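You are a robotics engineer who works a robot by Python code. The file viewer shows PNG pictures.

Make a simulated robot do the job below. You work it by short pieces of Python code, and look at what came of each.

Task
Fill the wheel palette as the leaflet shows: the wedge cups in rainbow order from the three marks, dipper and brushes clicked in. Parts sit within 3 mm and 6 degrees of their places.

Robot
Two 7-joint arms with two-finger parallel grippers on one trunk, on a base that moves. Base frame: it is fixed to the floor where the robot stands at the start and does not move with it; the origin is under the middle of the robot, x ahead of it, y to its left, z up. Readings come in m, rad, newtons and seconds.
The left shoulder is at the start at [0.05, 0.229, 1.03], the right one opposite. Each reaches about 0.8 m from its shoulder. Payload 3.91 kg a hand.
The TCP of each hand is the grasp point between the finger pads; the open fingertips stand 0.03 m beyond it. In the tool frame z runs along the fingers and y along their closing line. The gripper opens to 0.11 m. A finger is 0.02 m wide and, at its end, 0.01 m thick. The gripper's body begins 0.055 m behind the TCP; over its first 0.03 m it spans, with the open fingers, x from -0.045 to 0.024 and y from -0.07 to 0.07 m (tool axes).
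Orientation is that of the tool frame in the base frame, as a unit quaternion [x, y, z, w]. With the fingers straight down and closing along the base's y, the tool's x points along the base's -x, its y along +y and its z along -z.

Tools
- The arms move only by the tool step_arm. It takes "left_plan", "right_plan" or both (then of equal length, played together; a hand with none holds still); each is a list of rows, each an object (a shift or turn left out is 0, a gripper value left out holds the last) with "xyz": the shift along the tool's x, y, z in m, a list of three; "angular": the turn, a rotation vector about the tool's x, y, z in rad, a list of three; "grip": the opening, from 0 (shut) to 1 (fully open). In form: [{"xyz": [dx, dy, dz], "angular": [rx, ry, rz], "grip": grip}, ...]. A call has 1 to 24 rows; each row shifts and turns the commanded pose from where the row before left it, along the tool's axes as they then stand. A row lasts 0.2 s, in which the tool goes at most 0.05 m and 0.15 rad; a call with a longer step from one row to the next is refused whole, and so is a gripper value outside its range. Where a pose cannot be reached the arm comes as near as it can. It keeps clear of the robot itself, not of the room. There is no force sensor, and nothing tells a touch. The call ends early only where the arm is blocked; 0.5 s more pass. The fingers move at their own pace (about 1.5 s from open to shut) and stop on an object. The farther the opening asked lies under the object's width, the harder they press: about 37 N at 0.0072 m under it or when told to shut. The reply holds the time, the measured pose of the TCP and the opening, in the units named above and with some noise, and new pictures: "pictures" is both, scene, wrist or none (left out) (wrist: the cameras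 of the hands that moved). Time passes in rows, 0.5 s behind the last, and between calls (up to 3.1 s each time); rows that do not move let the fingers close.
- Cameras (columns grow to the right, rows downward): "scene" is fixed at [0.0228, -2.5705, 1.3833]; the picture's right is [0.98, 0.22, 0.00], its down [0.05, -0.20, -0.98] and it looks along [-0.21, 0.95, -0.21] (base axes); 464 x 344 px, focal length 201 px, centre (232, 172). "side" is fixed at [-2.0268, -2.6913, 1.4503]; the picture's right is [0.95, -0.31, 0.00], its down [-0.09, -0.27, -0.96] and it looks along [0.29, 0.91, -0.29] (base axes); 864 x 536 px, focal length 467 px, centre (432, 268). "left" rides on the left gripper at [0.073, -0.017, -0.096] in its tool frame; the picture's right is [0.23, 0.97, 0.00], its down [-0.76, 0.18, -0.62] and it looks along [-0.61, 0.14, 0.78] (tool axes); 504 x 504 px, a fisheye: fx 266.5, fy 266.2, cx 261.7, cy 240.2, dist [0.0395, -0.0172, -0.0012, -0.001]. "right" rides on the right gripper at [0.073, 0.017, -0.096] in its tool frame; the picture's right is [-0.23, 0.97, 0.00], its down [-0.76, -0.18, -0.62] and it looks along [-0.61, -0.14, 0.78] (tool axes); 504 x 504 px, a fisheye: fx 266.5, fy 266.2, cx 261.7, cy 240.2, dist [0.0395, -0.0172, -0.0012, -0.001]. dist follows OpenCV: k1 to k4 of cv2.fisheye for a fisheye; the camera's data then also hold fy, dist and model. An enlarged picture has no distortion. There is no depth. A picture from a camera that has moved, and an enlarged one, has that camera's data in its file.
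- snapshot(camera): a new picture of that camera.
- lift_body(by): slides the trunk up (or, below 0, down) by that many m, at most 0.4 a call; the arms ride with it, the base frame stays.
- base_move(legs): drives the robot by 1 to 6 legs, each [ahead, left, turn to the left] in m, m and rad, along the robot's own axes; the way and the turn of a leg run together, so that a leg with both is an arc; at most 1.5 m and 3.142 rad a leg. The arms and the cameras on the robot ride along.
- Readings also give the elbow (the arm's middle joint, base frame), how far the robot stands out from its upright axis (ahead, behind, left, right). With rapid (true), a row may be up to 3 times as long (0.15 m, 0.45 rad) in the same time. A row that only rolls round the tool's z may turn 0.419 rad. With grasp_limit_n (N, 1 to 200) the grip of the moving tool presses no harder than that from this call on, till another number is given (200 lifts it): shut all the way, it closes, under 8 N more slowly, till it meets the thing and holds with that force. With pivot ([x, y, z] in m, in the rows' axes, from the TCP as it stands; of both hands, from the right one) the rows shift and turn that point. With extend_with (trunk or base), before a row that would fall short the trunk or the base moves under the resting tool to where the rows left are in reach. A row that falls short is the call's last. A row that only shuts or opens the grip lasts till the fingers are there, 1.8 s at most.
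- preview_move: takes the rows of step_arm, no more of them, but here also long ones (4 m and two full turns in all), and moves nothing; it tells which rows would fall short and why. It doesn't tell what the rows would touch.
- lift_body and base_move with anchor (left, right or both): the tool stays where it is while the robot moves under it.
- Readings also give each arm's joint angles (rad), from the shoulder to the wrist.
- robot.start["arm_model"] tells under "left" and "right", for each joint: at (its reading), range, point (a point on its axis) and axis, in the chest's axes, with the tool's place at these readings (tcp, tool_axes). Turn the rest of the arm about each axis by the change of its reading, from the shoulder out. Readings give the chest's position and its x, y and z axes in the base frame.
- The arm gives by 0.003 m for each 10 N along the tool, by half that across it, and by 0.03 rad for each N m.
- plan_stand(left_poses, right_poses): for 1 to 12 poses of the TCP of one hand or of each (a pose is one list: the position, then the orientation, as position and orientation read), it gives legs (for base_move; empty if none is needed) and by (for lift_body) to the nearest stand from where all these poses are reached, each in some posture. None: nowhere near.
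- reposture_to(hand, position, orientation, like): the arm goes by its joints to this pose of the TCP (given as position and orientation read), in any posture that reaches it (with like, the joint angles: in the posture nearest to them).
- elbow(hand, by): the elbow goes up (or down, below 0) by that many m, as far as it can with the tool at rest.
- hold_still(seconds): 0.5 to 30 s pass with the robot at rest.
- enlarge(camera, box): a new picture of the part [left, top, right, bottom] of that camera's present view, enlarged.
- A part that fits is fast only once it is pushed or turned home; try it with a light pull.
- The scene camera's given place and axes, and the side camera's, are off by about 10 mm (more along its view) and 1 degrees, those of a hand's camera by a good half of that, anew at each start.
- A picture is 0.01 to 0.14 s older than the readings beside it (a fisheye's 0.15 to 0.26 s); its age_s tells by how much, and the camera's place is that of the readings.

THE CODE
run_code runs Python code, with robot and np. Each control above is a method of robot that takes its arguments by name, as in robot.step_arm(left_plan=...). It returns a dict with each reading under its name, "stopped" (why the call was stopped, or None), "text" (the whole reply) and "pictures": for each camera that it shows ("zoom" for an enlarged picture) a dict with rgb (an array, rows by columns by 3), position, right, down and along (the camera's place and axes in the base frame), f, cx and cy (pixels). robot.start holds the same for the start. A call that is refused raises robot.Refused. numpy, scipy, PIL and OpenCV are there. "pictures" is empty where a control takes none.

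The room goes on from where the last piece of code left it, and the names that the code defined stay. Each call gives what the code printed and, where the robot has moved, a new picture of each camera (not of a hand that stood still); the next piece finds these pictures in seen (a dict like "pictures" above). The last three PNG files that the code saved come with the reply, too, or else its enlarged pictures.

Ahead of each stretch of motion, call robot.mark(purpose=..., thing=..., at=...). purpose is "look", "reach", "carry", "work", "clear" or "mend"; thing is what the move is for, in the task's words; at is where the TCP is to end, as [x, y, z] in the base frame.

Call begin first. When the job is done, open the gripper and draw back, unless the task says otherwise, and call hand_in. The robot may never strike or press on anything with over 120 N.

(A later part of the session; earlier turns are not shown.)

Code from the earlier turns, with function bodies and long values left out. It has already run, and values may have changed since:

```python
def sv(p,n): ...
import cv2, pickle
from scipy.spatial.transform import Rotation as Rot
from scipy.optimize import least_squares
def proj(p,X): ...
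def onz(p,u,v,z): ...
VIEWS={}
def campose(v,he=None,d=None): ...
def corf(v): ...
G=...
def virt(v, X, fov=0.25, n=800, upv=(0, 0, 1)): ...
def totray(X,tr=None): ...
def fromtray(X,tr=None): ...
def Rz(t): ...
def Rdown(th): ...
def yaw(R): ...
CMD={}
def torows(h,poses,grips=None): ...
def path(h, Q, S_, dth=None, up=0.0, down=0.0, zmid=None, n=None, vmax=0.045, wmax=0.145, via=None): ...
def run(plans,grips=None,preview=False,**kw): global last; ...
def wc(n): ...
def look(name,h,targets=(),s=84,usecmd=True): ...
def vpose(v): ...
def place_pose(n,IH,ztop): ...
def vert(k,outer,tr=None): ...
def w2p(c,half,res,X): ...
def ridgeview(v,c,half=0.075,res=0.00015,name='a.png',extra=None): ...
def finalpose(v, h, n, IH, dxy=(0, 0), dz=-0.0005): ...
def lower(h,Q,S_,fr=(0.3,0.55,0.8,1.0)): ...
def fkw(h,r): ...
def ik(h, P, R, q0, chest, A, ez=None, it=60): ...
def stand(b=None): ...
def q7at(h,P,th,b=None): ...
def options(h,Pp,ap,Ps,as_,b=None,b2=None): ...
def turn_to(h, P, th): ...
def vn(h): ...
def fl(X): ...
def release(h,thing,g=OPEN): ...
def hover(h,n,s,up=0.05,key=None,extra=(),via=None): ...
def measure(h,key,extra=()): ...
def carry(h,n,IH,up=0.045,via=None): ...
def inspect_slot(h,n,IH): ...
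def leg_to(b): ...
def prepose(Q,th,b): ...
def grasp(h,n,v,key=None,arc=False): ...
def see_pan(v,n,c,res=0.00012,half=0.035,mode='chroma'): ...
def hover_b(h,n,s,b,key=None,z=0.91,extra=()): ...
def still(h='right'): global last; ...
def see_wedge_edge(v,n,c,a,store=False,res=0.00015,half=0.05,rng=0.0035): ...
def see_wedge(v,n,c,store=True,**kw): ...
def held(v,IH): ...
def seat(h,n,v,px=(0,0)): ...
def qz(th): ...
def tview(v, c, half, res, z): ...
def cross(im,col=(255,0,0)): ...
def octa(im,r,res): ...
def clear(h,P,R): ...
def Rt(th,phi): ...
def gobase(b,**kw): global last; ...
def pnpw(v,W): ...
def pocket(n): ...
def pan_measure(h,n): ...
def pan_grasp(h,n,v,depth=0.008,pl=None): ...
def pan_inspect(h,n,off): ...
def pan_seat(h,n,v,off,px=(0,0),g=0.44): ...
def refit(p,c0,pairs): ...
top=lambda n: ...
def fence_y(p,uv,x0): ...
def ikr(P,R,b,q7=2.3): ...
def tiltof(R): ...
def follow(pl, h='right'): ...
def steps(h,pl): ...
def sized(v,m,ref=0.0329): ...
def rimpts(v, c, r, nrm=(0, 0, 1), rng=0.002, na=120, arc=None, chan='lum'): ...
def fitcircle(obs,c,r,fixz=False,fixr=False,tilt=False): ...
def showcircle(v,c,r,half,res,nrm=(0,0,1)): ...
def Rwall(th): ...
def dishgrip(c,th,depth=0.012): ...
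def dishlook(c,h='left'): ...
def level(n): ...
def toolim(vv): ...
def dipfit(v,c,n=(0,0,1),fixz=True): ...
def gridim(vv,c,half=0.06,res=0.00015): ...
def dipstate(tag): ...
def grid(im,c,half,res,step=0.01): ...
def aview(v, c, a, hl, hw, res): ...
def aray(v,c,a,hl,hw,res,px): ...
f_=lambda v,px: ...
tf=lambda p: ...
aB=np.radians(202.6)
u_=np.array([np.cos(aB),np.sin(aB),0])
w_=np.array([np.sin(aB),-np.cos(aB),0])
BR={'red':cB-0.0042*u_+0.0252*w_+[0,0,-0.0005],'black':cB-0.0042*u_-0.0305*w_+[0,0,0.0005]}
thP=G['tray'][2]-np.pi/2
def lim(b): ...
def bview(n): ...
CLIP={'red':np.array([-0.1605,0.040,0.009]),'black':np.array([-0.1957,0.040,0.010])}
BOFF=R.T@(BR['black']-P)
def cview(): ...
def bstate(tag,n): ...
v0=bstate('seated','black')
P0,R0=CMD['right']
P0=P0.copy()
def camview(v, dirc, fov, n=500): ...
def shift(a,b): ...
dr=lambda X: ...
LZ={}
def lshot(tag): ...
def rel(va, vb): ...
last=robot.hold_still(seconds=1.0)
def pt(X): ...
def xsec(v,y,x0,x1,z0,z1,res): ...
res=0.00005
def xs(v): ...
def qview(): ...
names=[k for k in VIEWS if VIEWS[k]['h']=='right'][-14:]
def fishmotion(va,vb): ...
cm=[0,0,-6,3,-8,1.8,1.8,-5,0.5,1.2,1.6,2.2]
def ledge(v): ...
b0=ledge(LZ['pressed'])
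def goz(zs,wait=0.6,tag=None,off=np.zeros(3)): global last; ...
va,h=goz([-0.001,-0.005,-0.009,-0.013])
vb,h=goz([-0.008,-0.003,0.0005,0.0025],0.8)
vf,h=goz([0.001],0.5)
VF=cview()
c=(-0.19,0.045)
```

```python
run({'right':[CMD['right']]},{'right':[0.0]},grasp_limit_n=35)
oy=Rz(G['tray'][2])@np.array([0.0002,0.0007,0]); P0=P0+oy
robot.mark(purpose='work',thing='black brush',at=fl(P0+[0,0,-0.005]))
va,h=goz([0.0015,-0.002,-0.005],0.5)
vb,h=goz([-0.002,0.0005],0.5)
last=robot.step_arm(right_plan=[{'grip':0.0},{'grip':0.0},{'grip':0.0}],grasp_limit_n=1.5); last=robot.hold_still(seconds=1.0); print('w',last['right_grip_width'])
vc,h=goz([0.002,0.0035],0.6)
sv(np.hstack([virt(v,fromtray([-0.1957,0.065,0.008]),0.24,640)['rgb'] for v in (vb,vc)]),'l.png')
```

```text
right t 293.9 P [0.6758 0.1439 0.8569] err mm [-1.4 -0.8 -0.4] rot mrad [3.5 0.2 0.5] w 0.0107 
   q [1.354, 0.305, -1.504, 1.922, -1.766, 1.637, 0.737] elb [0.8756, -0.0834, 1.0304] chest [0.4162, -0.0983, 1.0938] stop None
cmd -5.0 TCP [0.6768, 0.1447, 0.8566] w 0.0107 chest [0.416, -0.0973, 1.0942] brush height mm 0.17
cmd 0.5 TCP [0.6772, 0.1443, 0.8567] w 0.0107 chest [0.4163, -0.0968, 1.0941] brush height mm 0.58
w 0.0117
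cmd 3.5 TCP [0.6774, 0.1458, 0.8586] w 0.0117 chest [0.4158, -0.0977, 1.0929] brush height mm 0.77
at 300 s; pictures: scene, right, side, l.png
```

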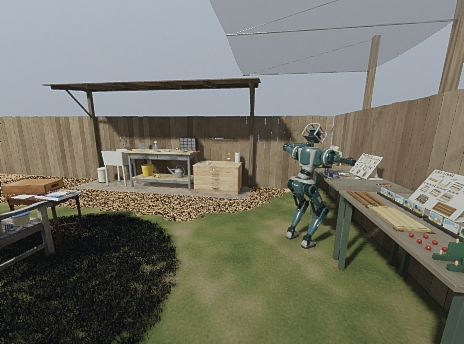

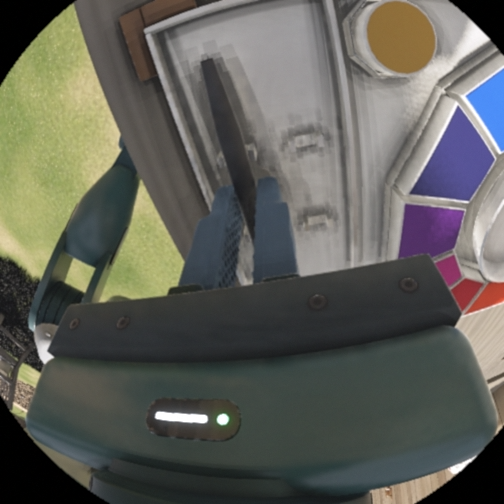

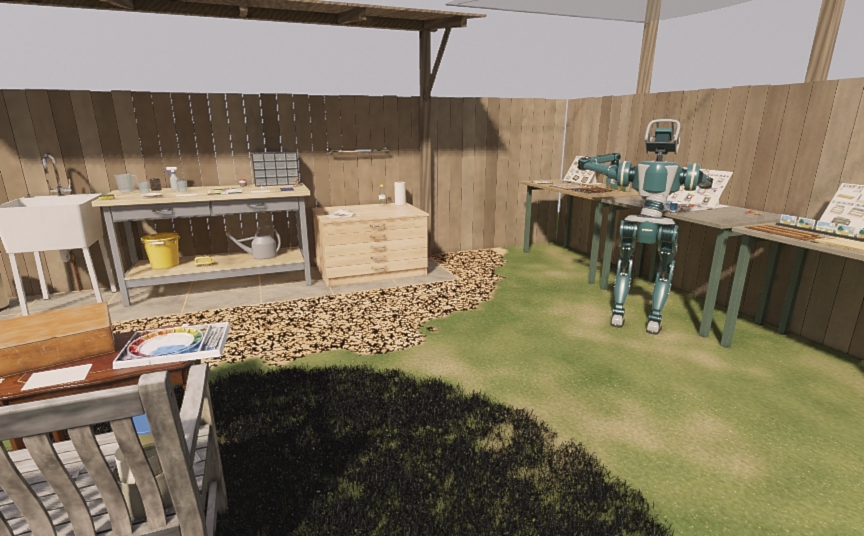

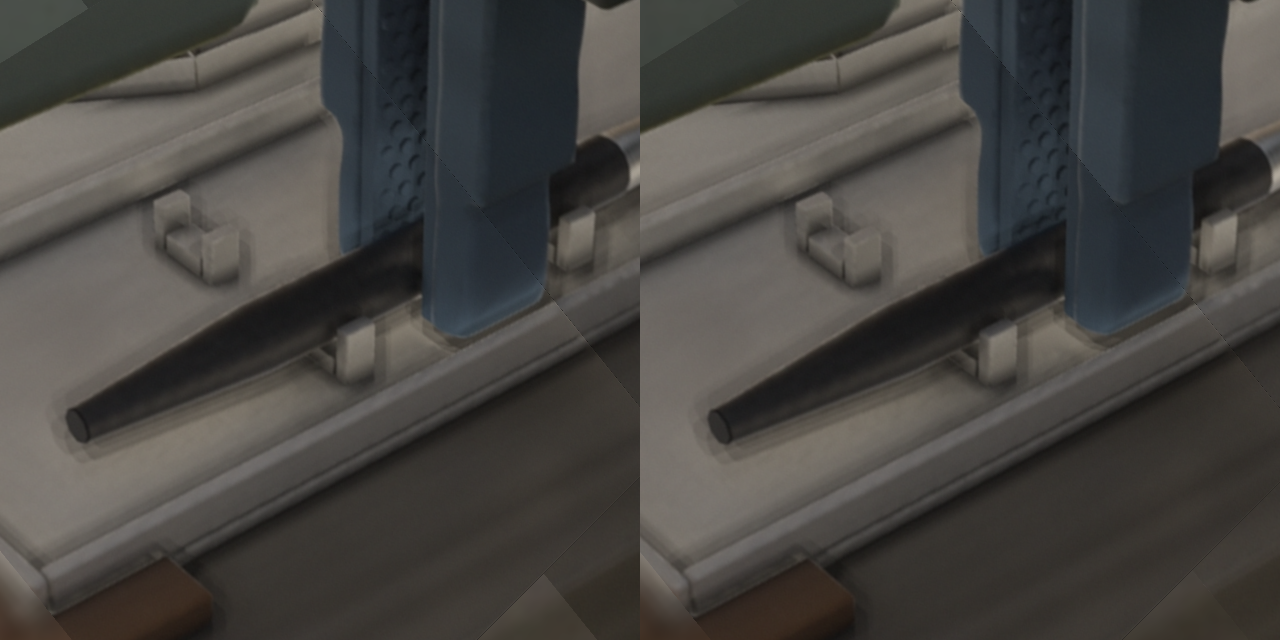

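```python
def lmove(va,vb):
    out={}; pts={'clip':[-0.1605,0.065,0.005],'brush end':[-0.1957,0.111,0.010],'ferrule':[-0.1957,0.001,0.012],'finger':[-0.180,0.05,0.024]}
    for k,X in pts.items():
        X=fromtray(X); ims=[virt(v,X,0.05,250)['rgb'] for v in (va,vb)]; out[k]=shift(*ims)*np.linalg.norm(X-campose(va)[0])*0.05/250*1000
    return {k:((s-out['clip'])*[1,-1/0.79]).round(2).tolist() for k,s in out.items() if k!='clip'}
ks=list(LZ); print(ks)
for k in ks: print(k,lmove(va,LZ[k]))
sv(np.hstack([virt(va,fromtray(X),0.05,250)['rgb'] for X in ([-0.1605,0.065,0.005],[-0.1957,0.111,0.010],[-0.1957,0.001,0.012],[-0.180,0.05,0.024])]),'p.png')
```

```text
['pulled', 'pressed', 'pulled2', 'pull3', 't4', 't5', 't6', 't7', 't8', 't9']
pulled {'brush end': [0.56, 2.37], 'ferrule': [0.35, 2.07], 'finger': [0.67, 0.43]}
pressed {'brush end': [0.13, -0.03], 'ferrule': [0.06, -0.12], 'finger': [0.32, 0.09]}
pulled2 {'brush end': [-0.08, 1.05], 'ferrule': [-0.03, 1.0], 'finger': [0.21, 0.27]}
pull3 {'brush end': [-0.04, 2.01], 'ferrule': [0.03, 1.96], 'finger': [0.28, 0.24]}
t4 {'brush end': [-0.22, -0.11], 'ferrule': [-0.31, -0.42], 'finger': [-0.27, -0.39]}
t5 {'brush end': [0.51, 4.39], 'ferrule': [0.45, 4.65], 'finger': [0.54, 0.42]}
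t6 {'brush end': [0.79, 0.58], 'ferrule': [0.69, 0.34], 'finger': [-0.4, -0.14]}
t7 {'brush end': [0.0, -0.0], 'ferrule': [-0.0, -0.0], 'finger': [-0.0, -0.0]}
t8 {'brush end': [0.09, 0.48], 'ferrule': [0.02, 0.37], 'finger': [0.08, 0.16]}
t9 {'brush end': [0.15, 0.68], 'ferrule': [-0.02, 0.37], 'finger': [-0.55, -0.28]}
at 300 s; pictures: p.png
```

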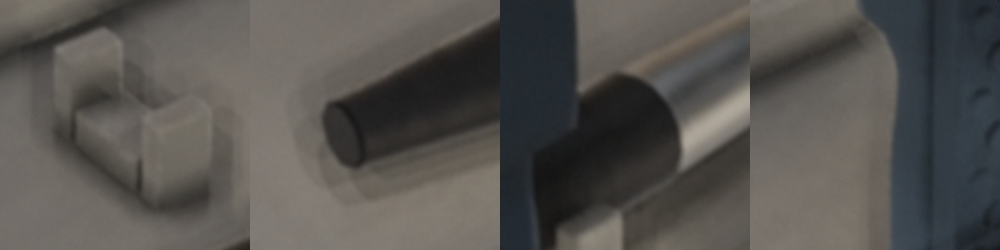

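```python
def lmove(va,vb):
    out={}; pts={'clip':[-0.1605,0.065,0.005],'brush end':[-0.1957,0.111,0.010],'ferrule':[-0.1957,0.001,0.012],'pad':[-0.1895,0.044,0.030],'step':[-0.212,0.04,0.021]}
    for k,X in pts.items():
        X=fromtray(X); f=0.03 if k in('pad','step') else 0.05; ims=[virt(v,X,f,250)['rgb'] for v in (va,vb)]; s=shift(*ims); out[k]=(s if s is not None else np.full(2,np.nan))*np.linalg.norm(X-campose(va)[0])*f/250*1000
    return {k:((s-out['clip'])*[1,-1/0.79]).round(2).tolist() for k,s in out.items() if k!='clip'}
for k in ks: print(k,lmove(va,LZ[k]))
sv(np.vstack([np.hstack([np.clip(virt(LZ[k],fromtray([-0.2,0.042,0.018]),0.13,600)['rgb']*1.8,0,255).astype(np.uint8) for k in kk]) for kk in (('t7','t8'),('t9','t6'))]),'p.png')
```

```text
pulled {'brush end': [0.56, 2.37], 'ferrule': [0.35, 2.07], 'pad': [0.56, 1.96], 'step': [-0.3, -0.74]}
pressed {'brush end': [0.13, -0.03], 'ferrule': [0.06, -0.12], 'pad': [0.34, -0.51], 'step': [0.01, -0.66]}
pulled2 {'brush end': [-0.08, 1.05], 'ferrule': [-0.03, 1.0], 'pad': [0.12, 0.73], 'step': [-0.37, -0.19]}
pull3 {'brush end': [-0.04, 2.01], 'ferrule': [0.03, 1.96], 'pad': [0.15, 1.74], 'step': [-0.27, -0.49]}
t4 {'brush end': [-0.22, -0.11], 'ferrule': [-0.31, -0.42], 'pad': [-0.36, 1.61], 'step': [-0.26, -1.6]}
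t5 {'brush end': [0.51, 4.39], 'ferrule': [0.45, 4.65], 'pad': [0.4, 1.8], 'step': [0.19, 0.14]}
t6 {'brush end': [0.79, 0.58], 'ferrule': [0.69, 0.34], 'pad': [-0.53, 1.36], 'step': [1.98, -1.06]}
t7 {'brush end': [0.0, -0.0], 'ferrule': [-0.0, -0.0], 'pad': [0.0, -0.0], 'step': [0.0, -0.0]}
t8 {'brush end': [0.09, 0.48], 'ferrule': [0.02, 0.37], 'pad': [0.06, 0.43], 'step': [0.07, 0.33]}
t9 {'brush end': [0.15, 0.68], 'ferrule': [-0.02, 0.37], 'pad': [-0.55, 2.2], 'step': [-0.1, 1.37]}
at 300 s; pictures: p.png
```

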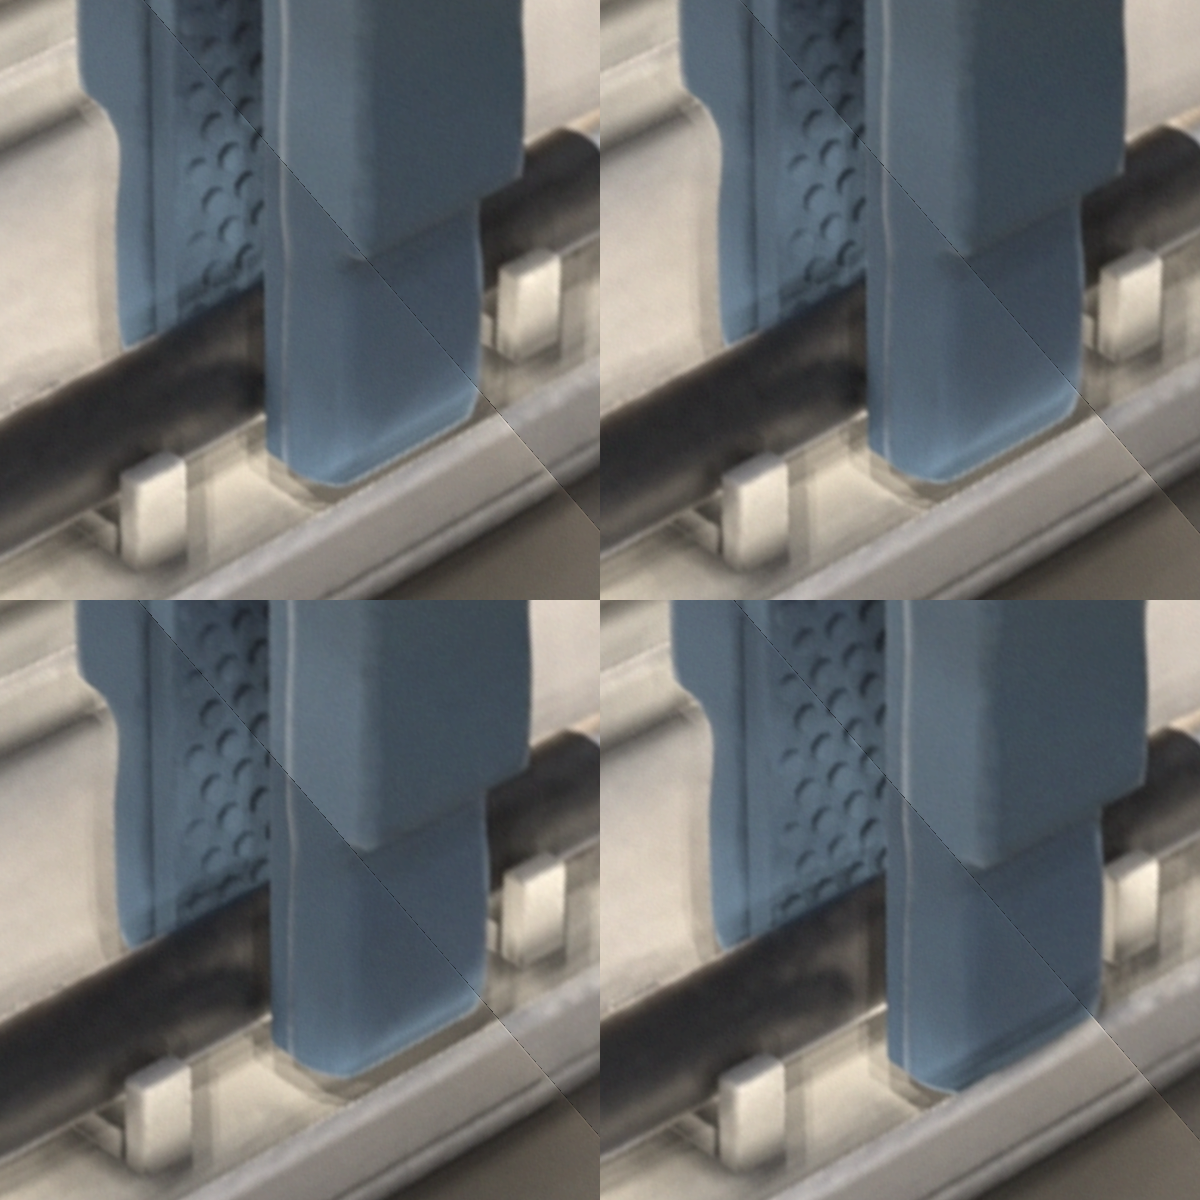

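```python
robot.mark(purpose='work',thing='black brush',at=fl(P0+[0,0,0.0055]))
vd,h=goz([0.0045,0.0055],0.8); print(lmove(va,vd))
sv(np.hstack([np.clip(virt(v,fromtray([-0.2,0.05,0.015]),0.15,600)['rgb']*1.8,0,255).astype(np.uint8) for v in (vb,vd)]),'p.png')
```

```text
cmd 5.5 TCP [0.6763, 0.1453, 0.8591] w 0.0115 chest [0.4158, -0.0978, 1.0929] brush height mm 0.75
{'brush end': [0.15, 0.69], 'ferrule': [-0.02, 0.37], 'pad': [0.74, 0.38], 'step': [-0.16, 0.17]}
at 302 s; pictures: scene, side, p.png
```

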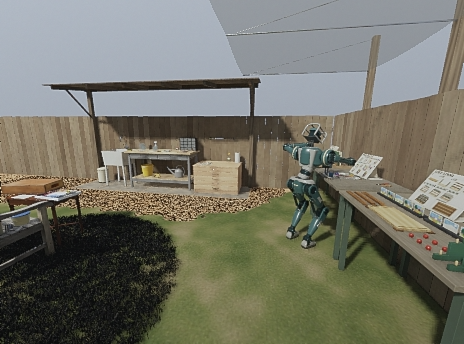

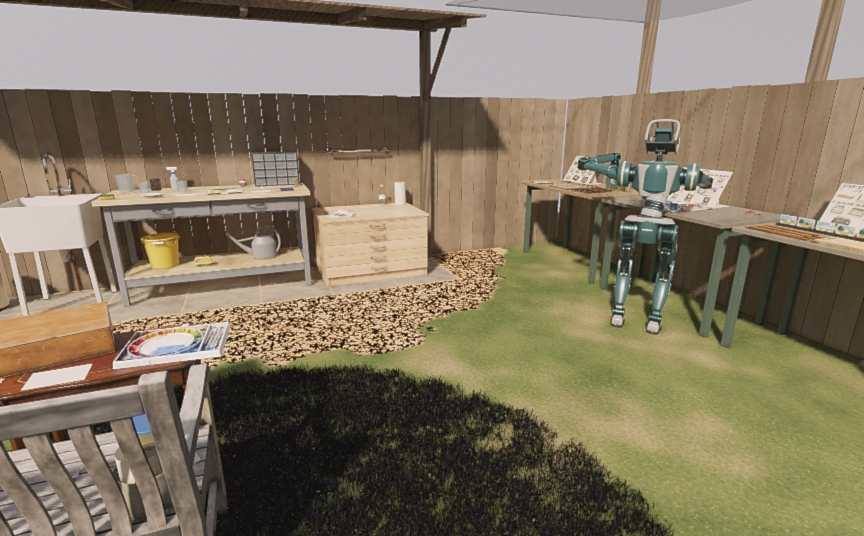

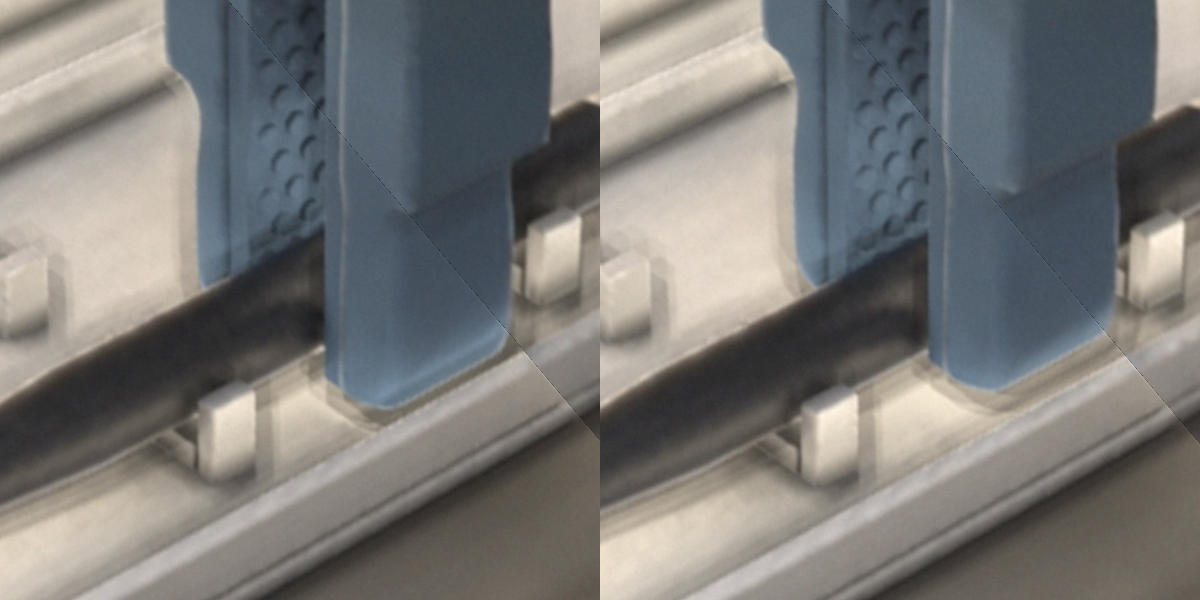

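```python
robot.mark(purpose='clear',thing='black brush',at=fl(CMD['right'][0]+[0,0,0.06]))
run({'right':[CMD['right']]},{'right':[0.15]},grasp_limit_n=35)
VF2=cview(); vl=lshot('black_done'); print(lmove(va,vl)); c=(-0.19,0.075); sv(grid(tview(VF2,c,0.05,0.0001,0.010),c,0.05,0.0001),'clips.png')
Q=BR['red']+[0,0,0.025+0.03]
pl=path('right',Q,Rdown(aB),dth=turn_to('right',Q,aB),up=0.075,down=0.05); print(len(pl),steps('right',pl),min(clear('right',p,R) for p,R in pl),np.degrees(turn_to('right',Q,aB)))
for p,R in pl: print(p.round(3),round(np.degrees(yaw(R))),end=' | ')
```

```text
right t 302.2 P [0.6778 0.1451 0.8615] err mm [ 0.4 -0.3 -0.3] rot mrad [2.1 1.6 1.8] w 0.0168 
   q [1.361, 0.304, -1.497, 1.92, -1.756, 1.644, 0.735] elb [0.8736, -0.0813, 1.0307] chest [0.4158, -0.0978, 1.0929] stop None
{'brush end': [0.16, 0.61], 'ferrule': [0.09, 0.45], 'pad': [nan, nan], 'step': [0.9, 0.82]}
19 (np.float64(0.04064870826680919), np.float64(0.08141796412589682)) 0.08425033641936157 -70.21169777353872
[0.677 0.145 0.884] -87 | [0.678 0.145 0.925] -87 | [0.706 0.124 0.937] -91 | [0.739 0.099 0.936] -96 | [0.772 0.075 0.936] -101 | [0.804 0.051 0.936] -105 | [0.837 0.026 0.936] -110 | [0.869 0.002 0.936] -115 | [ 0.902 -0.022  0.936] -119 | [ 0.934 -0.047  0.936] -124 | [ 0.967 -0.071  0.935] -129 | [ 0.999 -0.096  0.935] -133 | [ 1.032 -0.12   0.935] -138 | [ 1.064 -0.144  0.935] -143 | [ 1.097 -0.169  0.935] -147 | [ 1.13  -0.193  0.935] -152 | [ 1.162 -0.217  0.931] -157 | [ 1.167 -0.221  0.901] -157 | [ 1.167 -0.221  0.885] -157 |
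at 302 s; pictures: scene, right, side, clips.png
```

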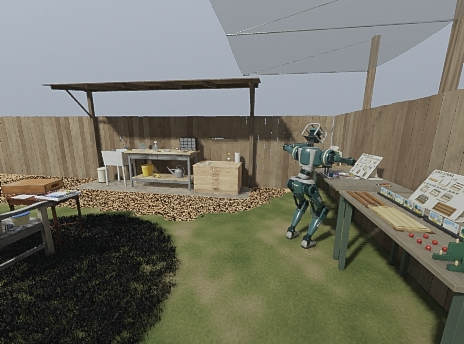

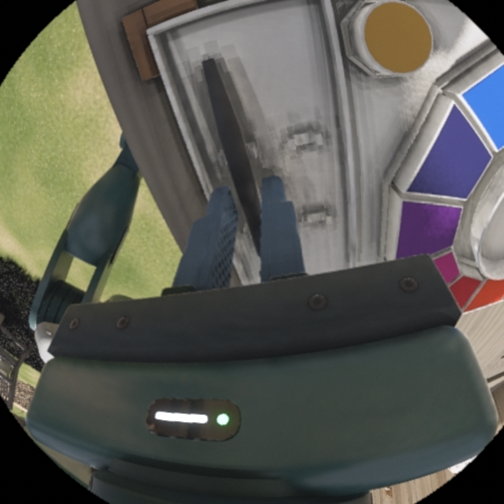

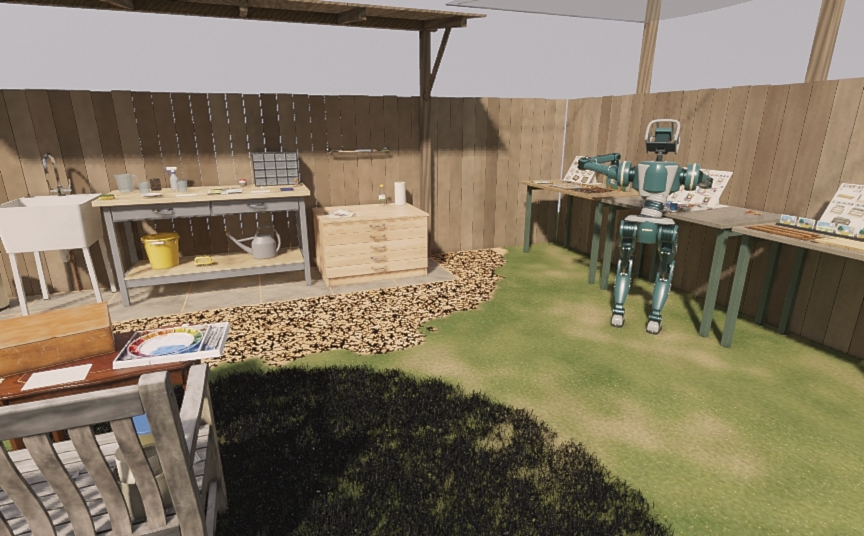

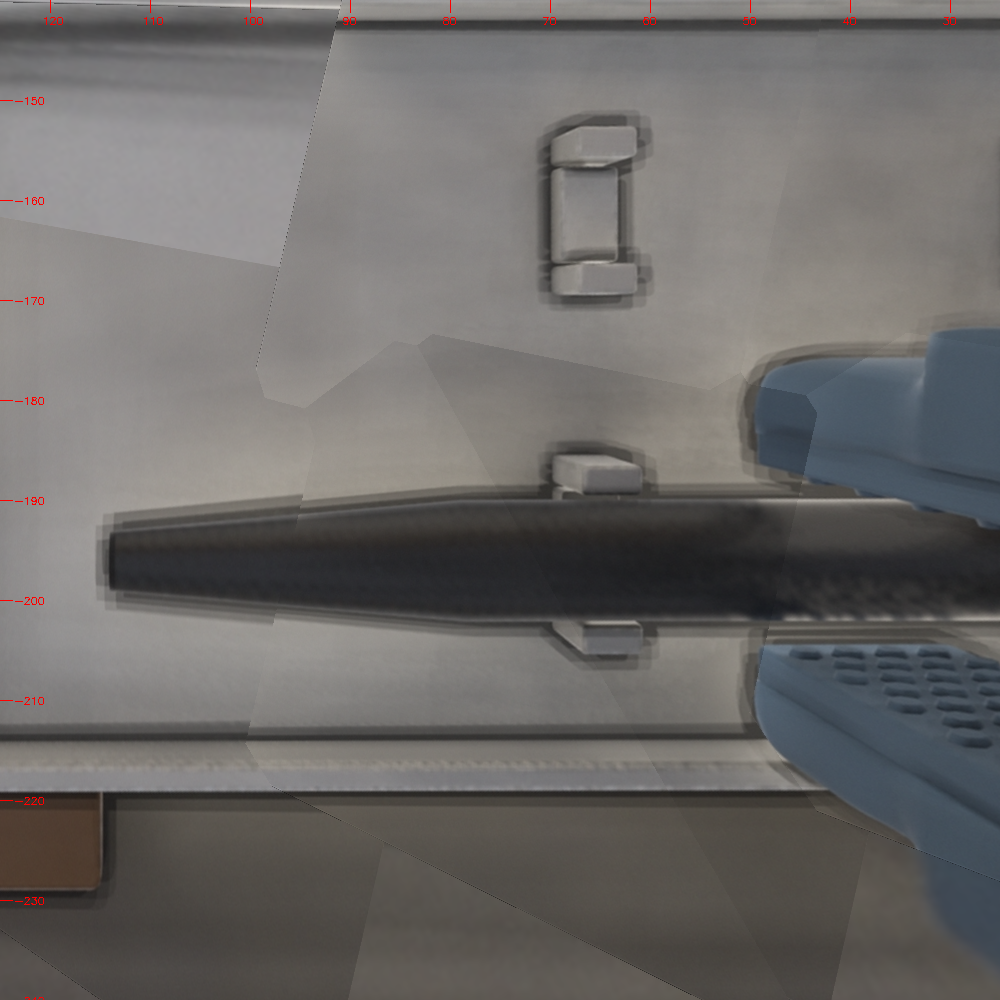

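```python
robot.mark(purpose='reach',thing='red brush',at=fl(BR['red']+[0,0,0.025]))
run({'right':pl},{'right':[0.15,0.15]+[0.3]*(len(pl)-2)}); still('right')
VR=bview('red'); sv(aview(VR,BR['red'],aB,0.11,0.035,0.0002),'b1.png')
```

```text
right t 306.4 P [ 1.1677 -0.2205  0.8843] err mm [ 0.5  0.6 -0.2] rot mrad [-3.1  5.5  2.3] w 0.0326 
   q [1.372, 1.204, -1.321, 0.965, -1.667, 1.588, 0.11] elb [0.8978, -0.3462, 1.0726] chest [0.4158, -0.0978, 1.0928] stop None
at 307 s; pictures: scene, right, side, b1.png
```

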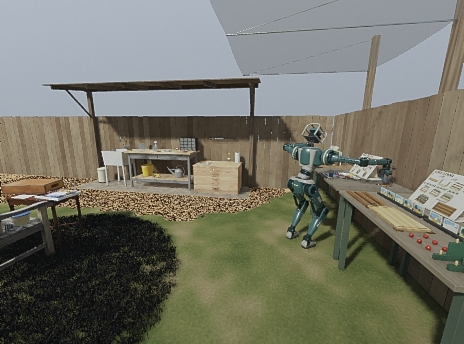

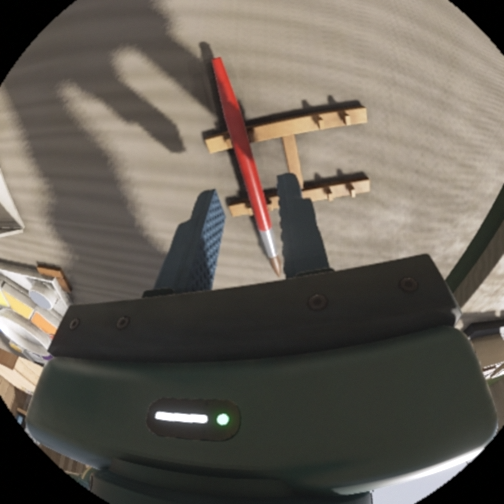

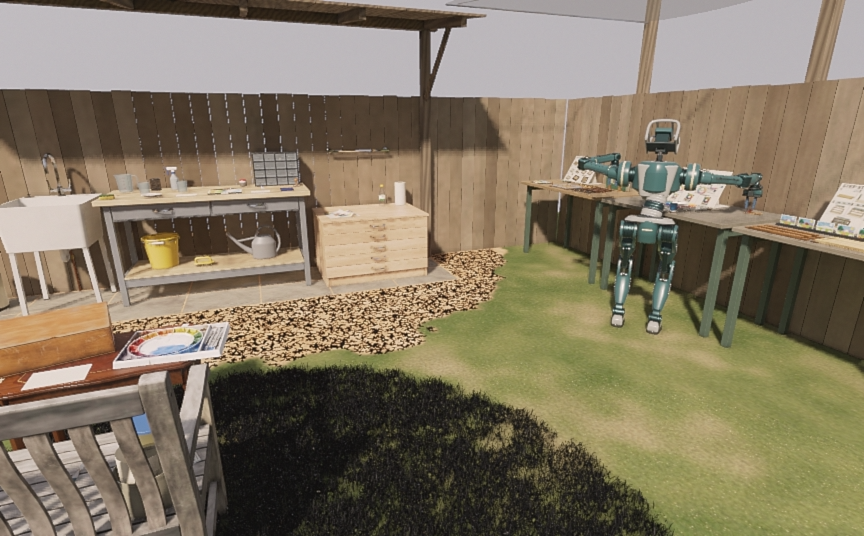

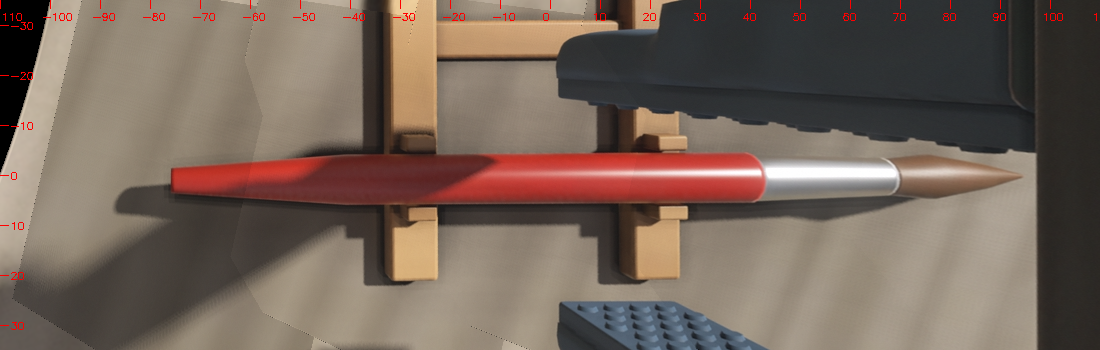

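```python
BR['red']=BR['red']+0.0006*w_-0.0004*u_
Q=BR['red']+[0,0,0.0253]; S=Rdown(aB)
run({'right':lower('right',Q,S)})
e=np.array(last['right_position'])-Q
assert abs(e[2])<0.0035,e
run({'right':[CMD['right']]},{'right':[0.0]},grasp_limit_n=35)
VR2=bview('red'); sv(aview(VR2,BR['red'],aB,0.11,0.035,0.0002),'b1.png')
```

```text
right t 308.0 P [ 1.1665 -0.2224  0.8545] err mm [-0.8 -2.  -0.3] rot mrad [-5.1  5.1  2.3] w 0.0326 
   q [1.309, 1.196, -1.328, 0.951, -1.649, 1.518, 0.106] elb [0.8965, -0.3484, 1.0656] chest [0.4158, -0.0978, 1.0928] stop None
right t 308.8 P [ 1.1663 -0.2221  0.8547] err mm [-1.  -1.7 -0.1] rot mrad [-3.1 -4.7  4.3] w 0.0086 
   q [1.306, 1.203, -1.328, 0.967, -1.649, 1.51, 0.113] elb [0.893, -0.3463, 1.0631] chest [0.4158, -0.0978, 1.0928] stop None
at 309 s; pictures: scene, right, side, b1.png
```

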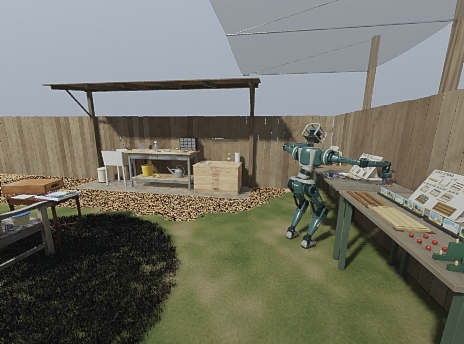

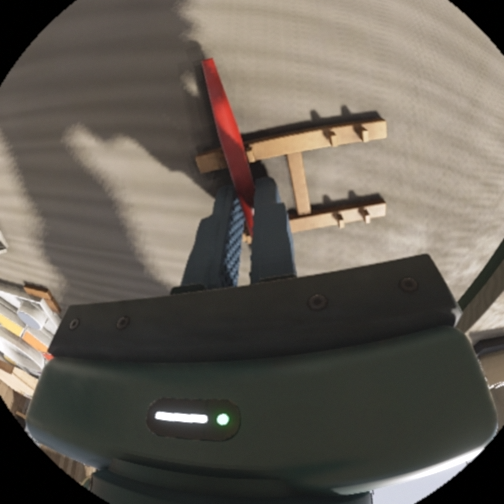

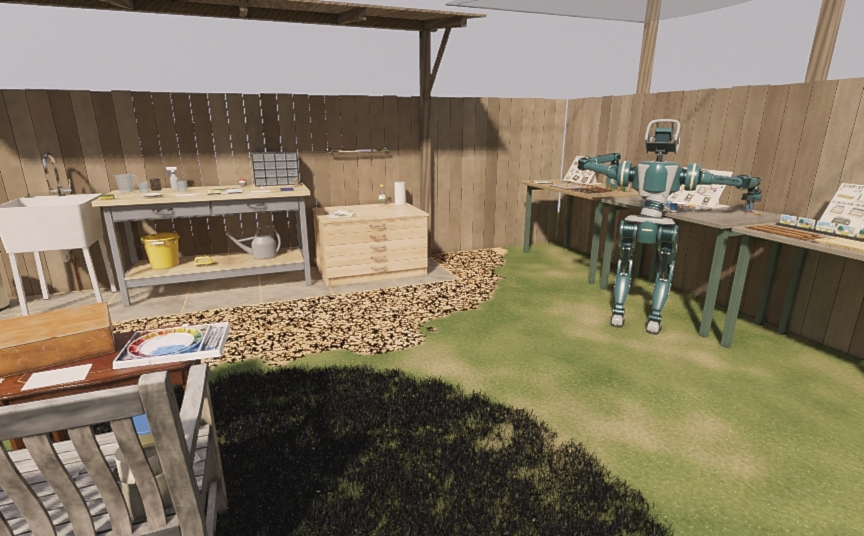

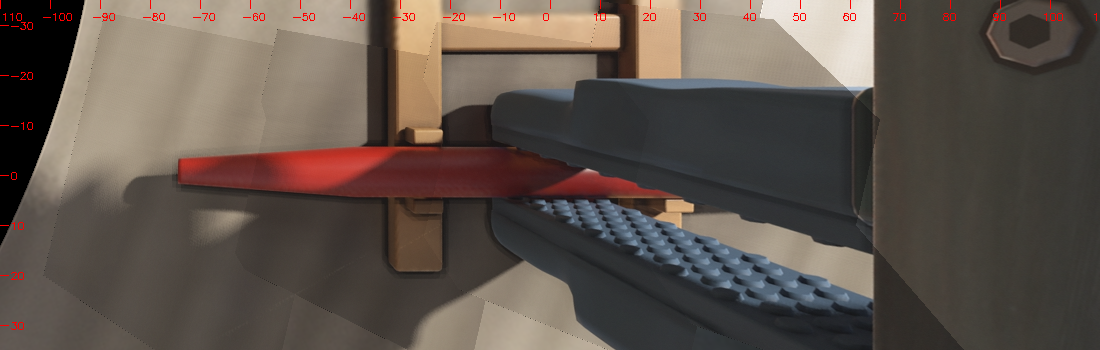

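```python
P,R=vpose(VR2); BOFF=R.T@(BR['red']+0.0008*u_-0.0007*w_-P); print('in hand',BOFF*1000); BOFF[2]=0.0252; BOFF[1]=0
S=Rdown(thP); QR=fromtray(CLIP['red'])-S@BOFF; Q=QR+[0,0,0.018]
pl=path('right',Q,S,dth=turn_to('right',Q,thP),up=0.085,down=0.06); print(len(pl),steps('right',pl),min(clear('right',p,R) for p,R in pl),min(p[2] for p,R in pl[2:-3]))
robot.mark(purpose='carry',thing='red brush',at=fl(QR))
run({'right':pl}); still('right')
def cview():
    P,R=CMD['right']
    return look(vn('right'),'right',[fromtray([-0.1957,0.065,0.008]),fromtray([-0.1605,0.065,0.008]),fromtray([-0.1957,0.015,0.008]),fromtray([-0.1957,0.11,0.008]),P+R@(BOFF+[0.068,0,0]),P+R@(BOFF+[0.03,0,0]),wc('ind_in'),fromtray([-0.145,0.04,0.008])],110)
VR3=cview(); c=(-0.175,0.07); zb=totray(vpose(VR3)[0]+vpose(VR3)[1]@BOFF)[2]; print(zb)
sv(np.hstack([grid(tview(VR3,c,0.05,0.00015,z),c,0.05,0.00015) for z in (0.010,zb)]),'clips.png')
```

```text
in hand [-0.0549 -0.0013 25.1328]
18 (np.float64(0.04266806959923052), np.float64(0.08936823637404749)) 0.0840902446079675 0.9347671806030532
right t 312.8 P [0.711  0.1478 0.8736] err mm [-1.8  0.3 -0.8] rot mrad [ 0.   0.  -0.5] w 0.0086 
   q [1.424, 0.365, -1.492, 1.88, -1.695, 1.637, 0.642] elb [0.884, -0.0942, 1.047] chest [0.4162, -0.0979, 1.0885] stop None
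0.027105005902024915
at 313 s; pictures: scene, right, side, clips.png
```

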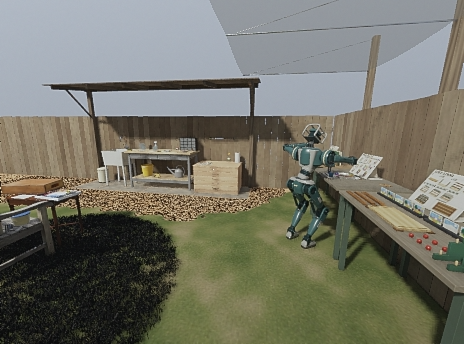

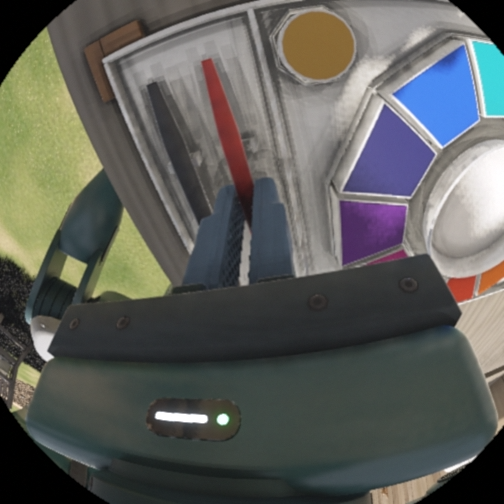

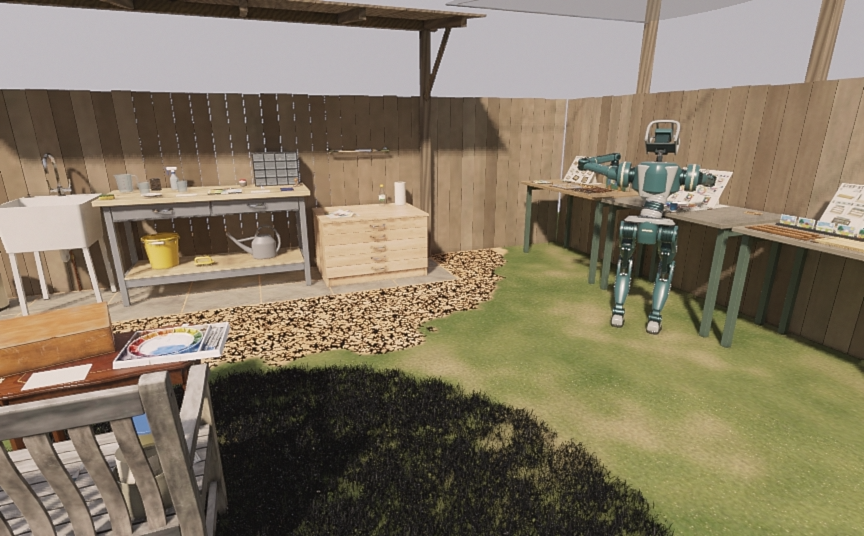

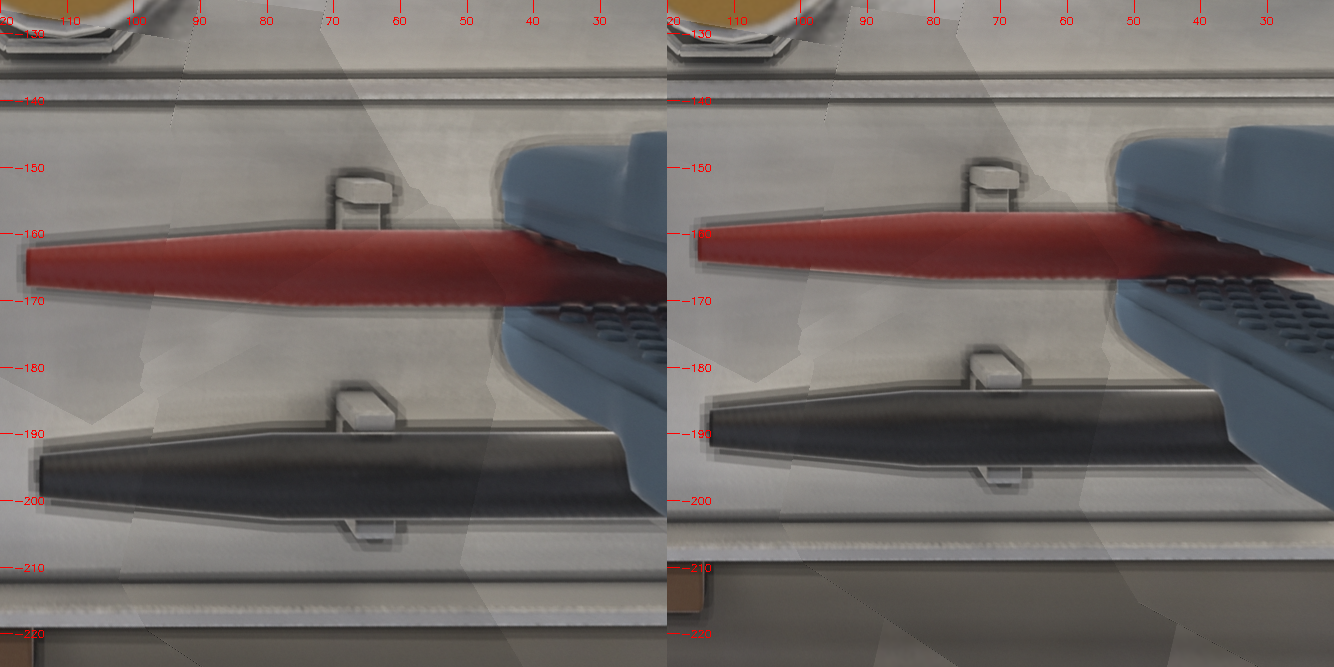

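```python
P,R=CMD['right']; Q=P+Rz(G['tray'][2])@np.array([0.0006,-0.0012,-0.018])
run({'right':lower('right',Q,R,(0.3,0.55,0.75,0.9,1.0))}); still('right')
VR4=cview(); c=(-0.175,0.07); sv(grid(tview(VR4,c,0.05,0.0001,0.0095),c,0.05,0.0001),'clips.png')
def lshot(tag):
    v=look(vn('left'),'left',[fromtray([-0.17,0.10,0.008]),fromtray([-0.17,0.05,0.008]),fromtray([-0.17,-0.01,0.008])],60); LZ[tag]=v; return v
vr0=lshot('r_seated'); sv(np.clip(virt(vr0,fromtray([-0.17,0.06,0.008]),0.28,1100)['rgb']*1.5,0,255).astype(np.uint8),'l.png')
```

```text
right t 314.6 P [0.7119 0.1458 0.857 ] err mm [-1.1 -0.6  0.7] rot mrad [ 1.4 -1.4 -0.4] w 0.0086 
   q [1.396, 0.372, -1.517, 1.88, -1.731, 1.611, 0.635] elb [0.8882, -0.0985, 1.0412] chest [0.4161, -0.0979, 1.0884] stop None
at 315 s; pictures: scene, right, side, clips.png, l.png
```

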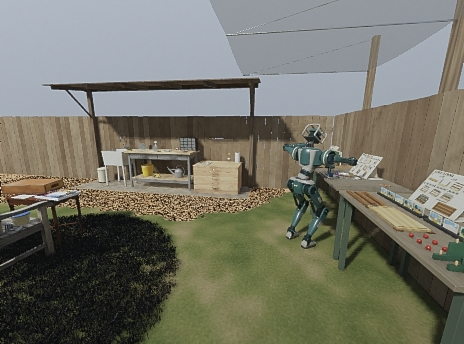

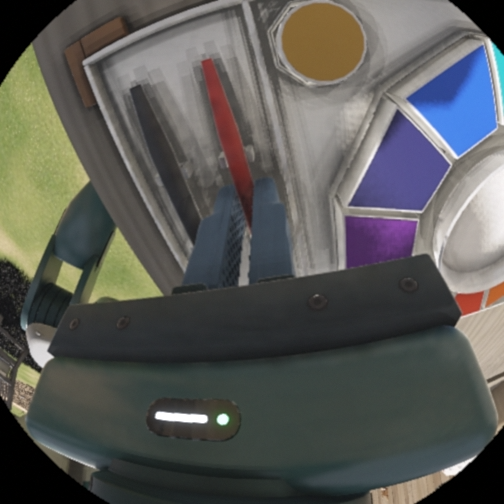

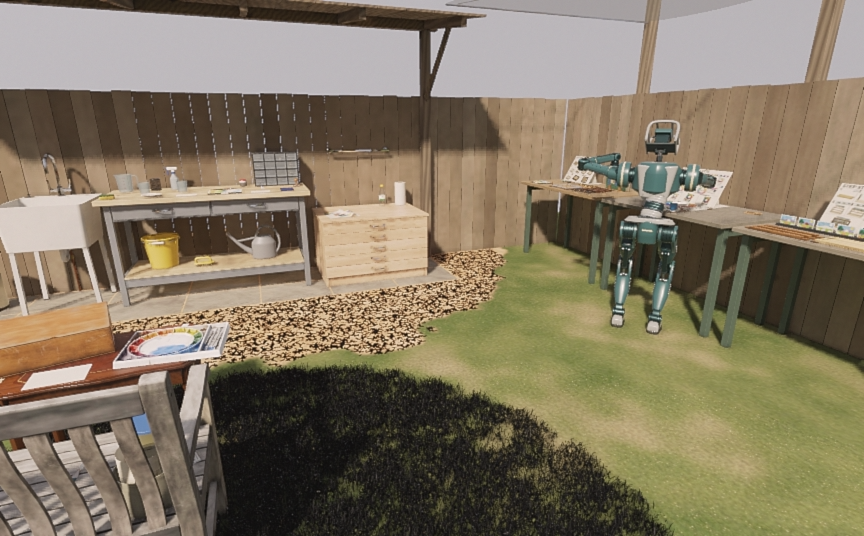

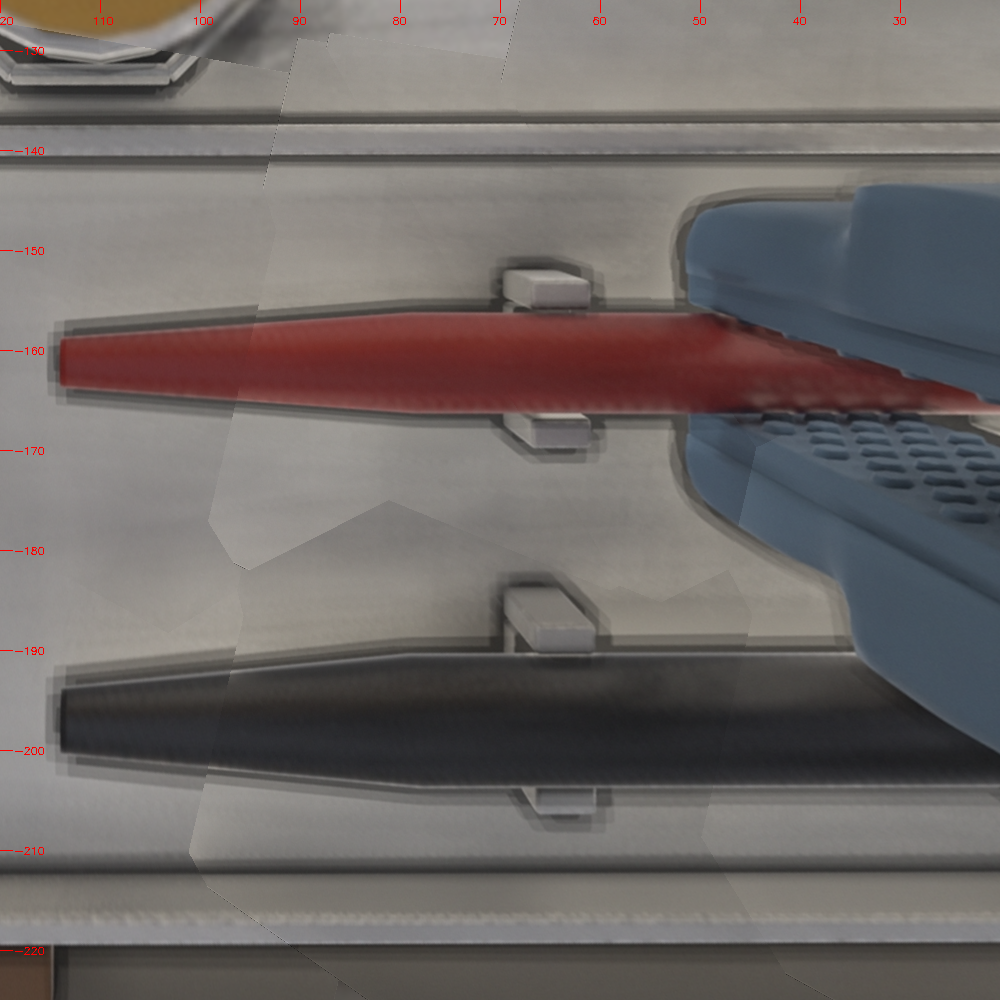

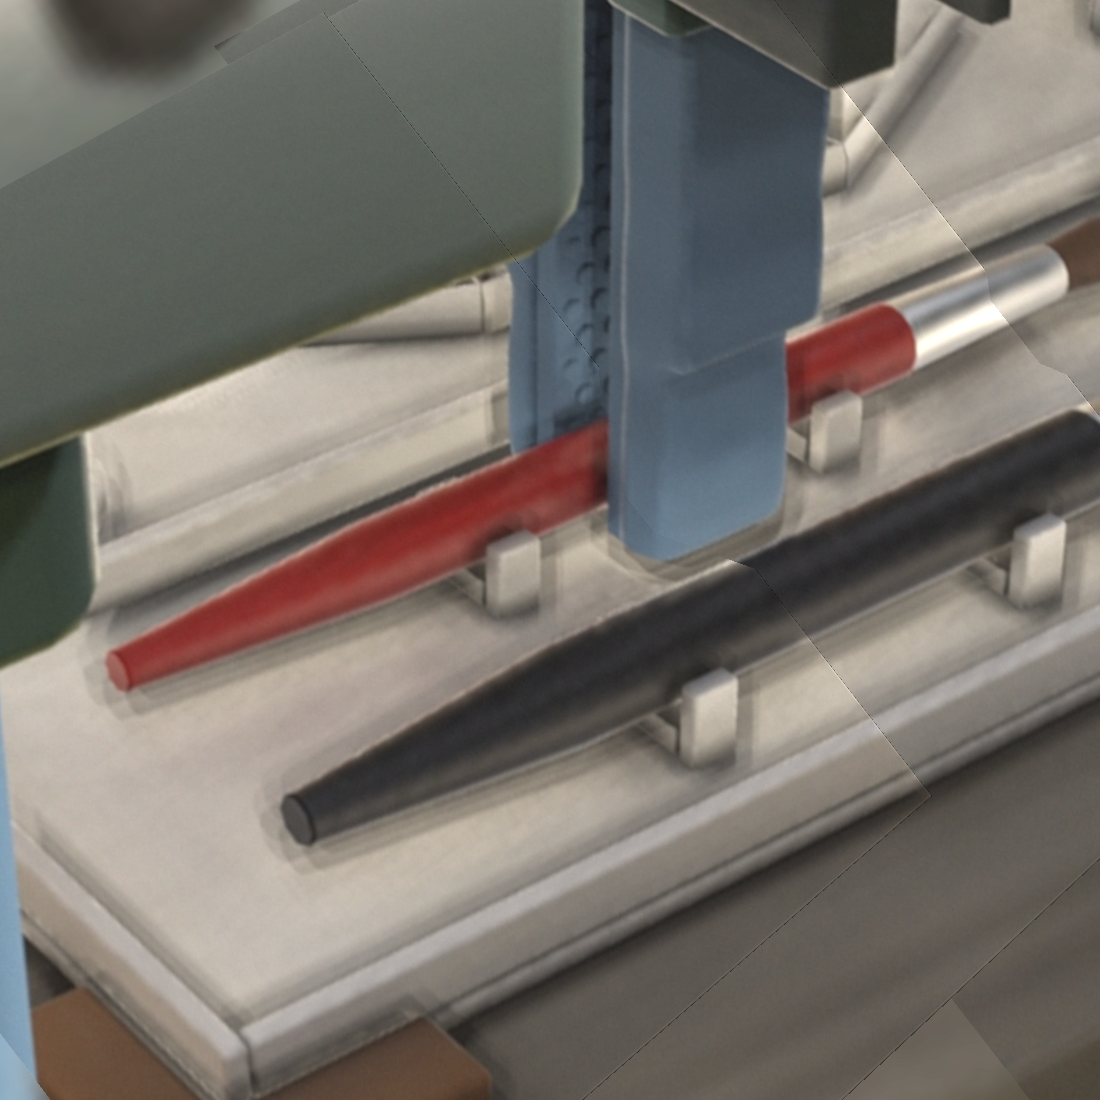

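```python
def rmove(va,vb):
    out={}; pts={'ref':[-0.1957,0.111,0.010],'refclip':[-0.204,0.065,0.006],'brush end':[-0.1605,0.111,0.009],'ferrule':[-0.1605,-0.001,0.010],'fingertip':[-0.171,0.047,0.007]}
    for k,X in pts.items():
        X=fromtray(X); f=0.045; ims=[virt(v,X,f,250)['rgb'] for v in (va,vb)]; s=shift(*ims); out[k]=(s if s is not None else np.full(2,np.nan))*np.linalg.norm(X-campose(va)[0])*f/250*1000
    return {k:((s-out['refclip'])*[1,-1/0.79]).round(2).tolist() for k,s in out.items() if k!='refclip'}
def gz(zs,wait=0.5):
    global last
    last=robot.step_arm(right_plan=torows('right',[(P0+[0,0,z],R0) for z in zs])); assert not last['stopped'],last['text']; CMD['right']=(P0+[0,0,zs[-1]],R0)
    last=robot.hold_still(seconds=wait); v=lshot('t%d'%len(LZ)); print('cmd',zs[-1]*1000,'TCP',last['right_position'],'w',last['right_grip_width'],rmove(vr0,v)); return v
P0,R0=CMD['right']; P0=P0.copy()
robot.mark(purpose='work',thing='red brush',at=fl(P0+[0,0,-0.0055]))
va=gz([-0.002,-0.004,-0.0055])
vb=gz([-0.002,0.0])
last=robot.step_arm(right_plan=[{'grip':0.0},{'grip':0.0},{'grip':0.0}],grasp_limit_n=1.5); print('w',last['right_grip_width'])
robot.mark(purpose='work',thing='red brush',at=fl(P0+[0,0,0.004]))
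vc=gz([0.0015,0.003,0.004],0.7)
sv(np.hstack([np.clip(virt(v,fromtray([-0.168,0.045,0.012]),0.17,640)['rgb']*1.6,0,255).astype(np.uint8) for v in (vb,vc)]),'p.png')
```

```text
cmd -5.5 TCP [0.7117, 0.1459, 0.8569] w 0.0086 {'ref': [0.06, -0.03], 'brush end': [0.36, -0.16], 'ferrule': [-0.02, 0.06], 'fingertip': [0.07, -0.11]}
cmd 0.0 TCP [0.7118, 0.1459, 0.8569] w 0.0086 {'ref': [0.17, -0.07], 'brush end': [0.07, -0.25], 'ferrule': [-0.14, -0.04], 'fingertip': [-0.06, -0.18]}
w 0.0097
cmd 4.0 TCP [0.7116, 0.1451, 0.8583] w 0.0097 {'ref': [0.18, -0.06], 'brush end': [0.16, -0.16], 'ferrule': [-0.03, 0.01], 'fingertip': [1.58, 0.83]}
at 320 s; pictures: scene, side, p.png
```

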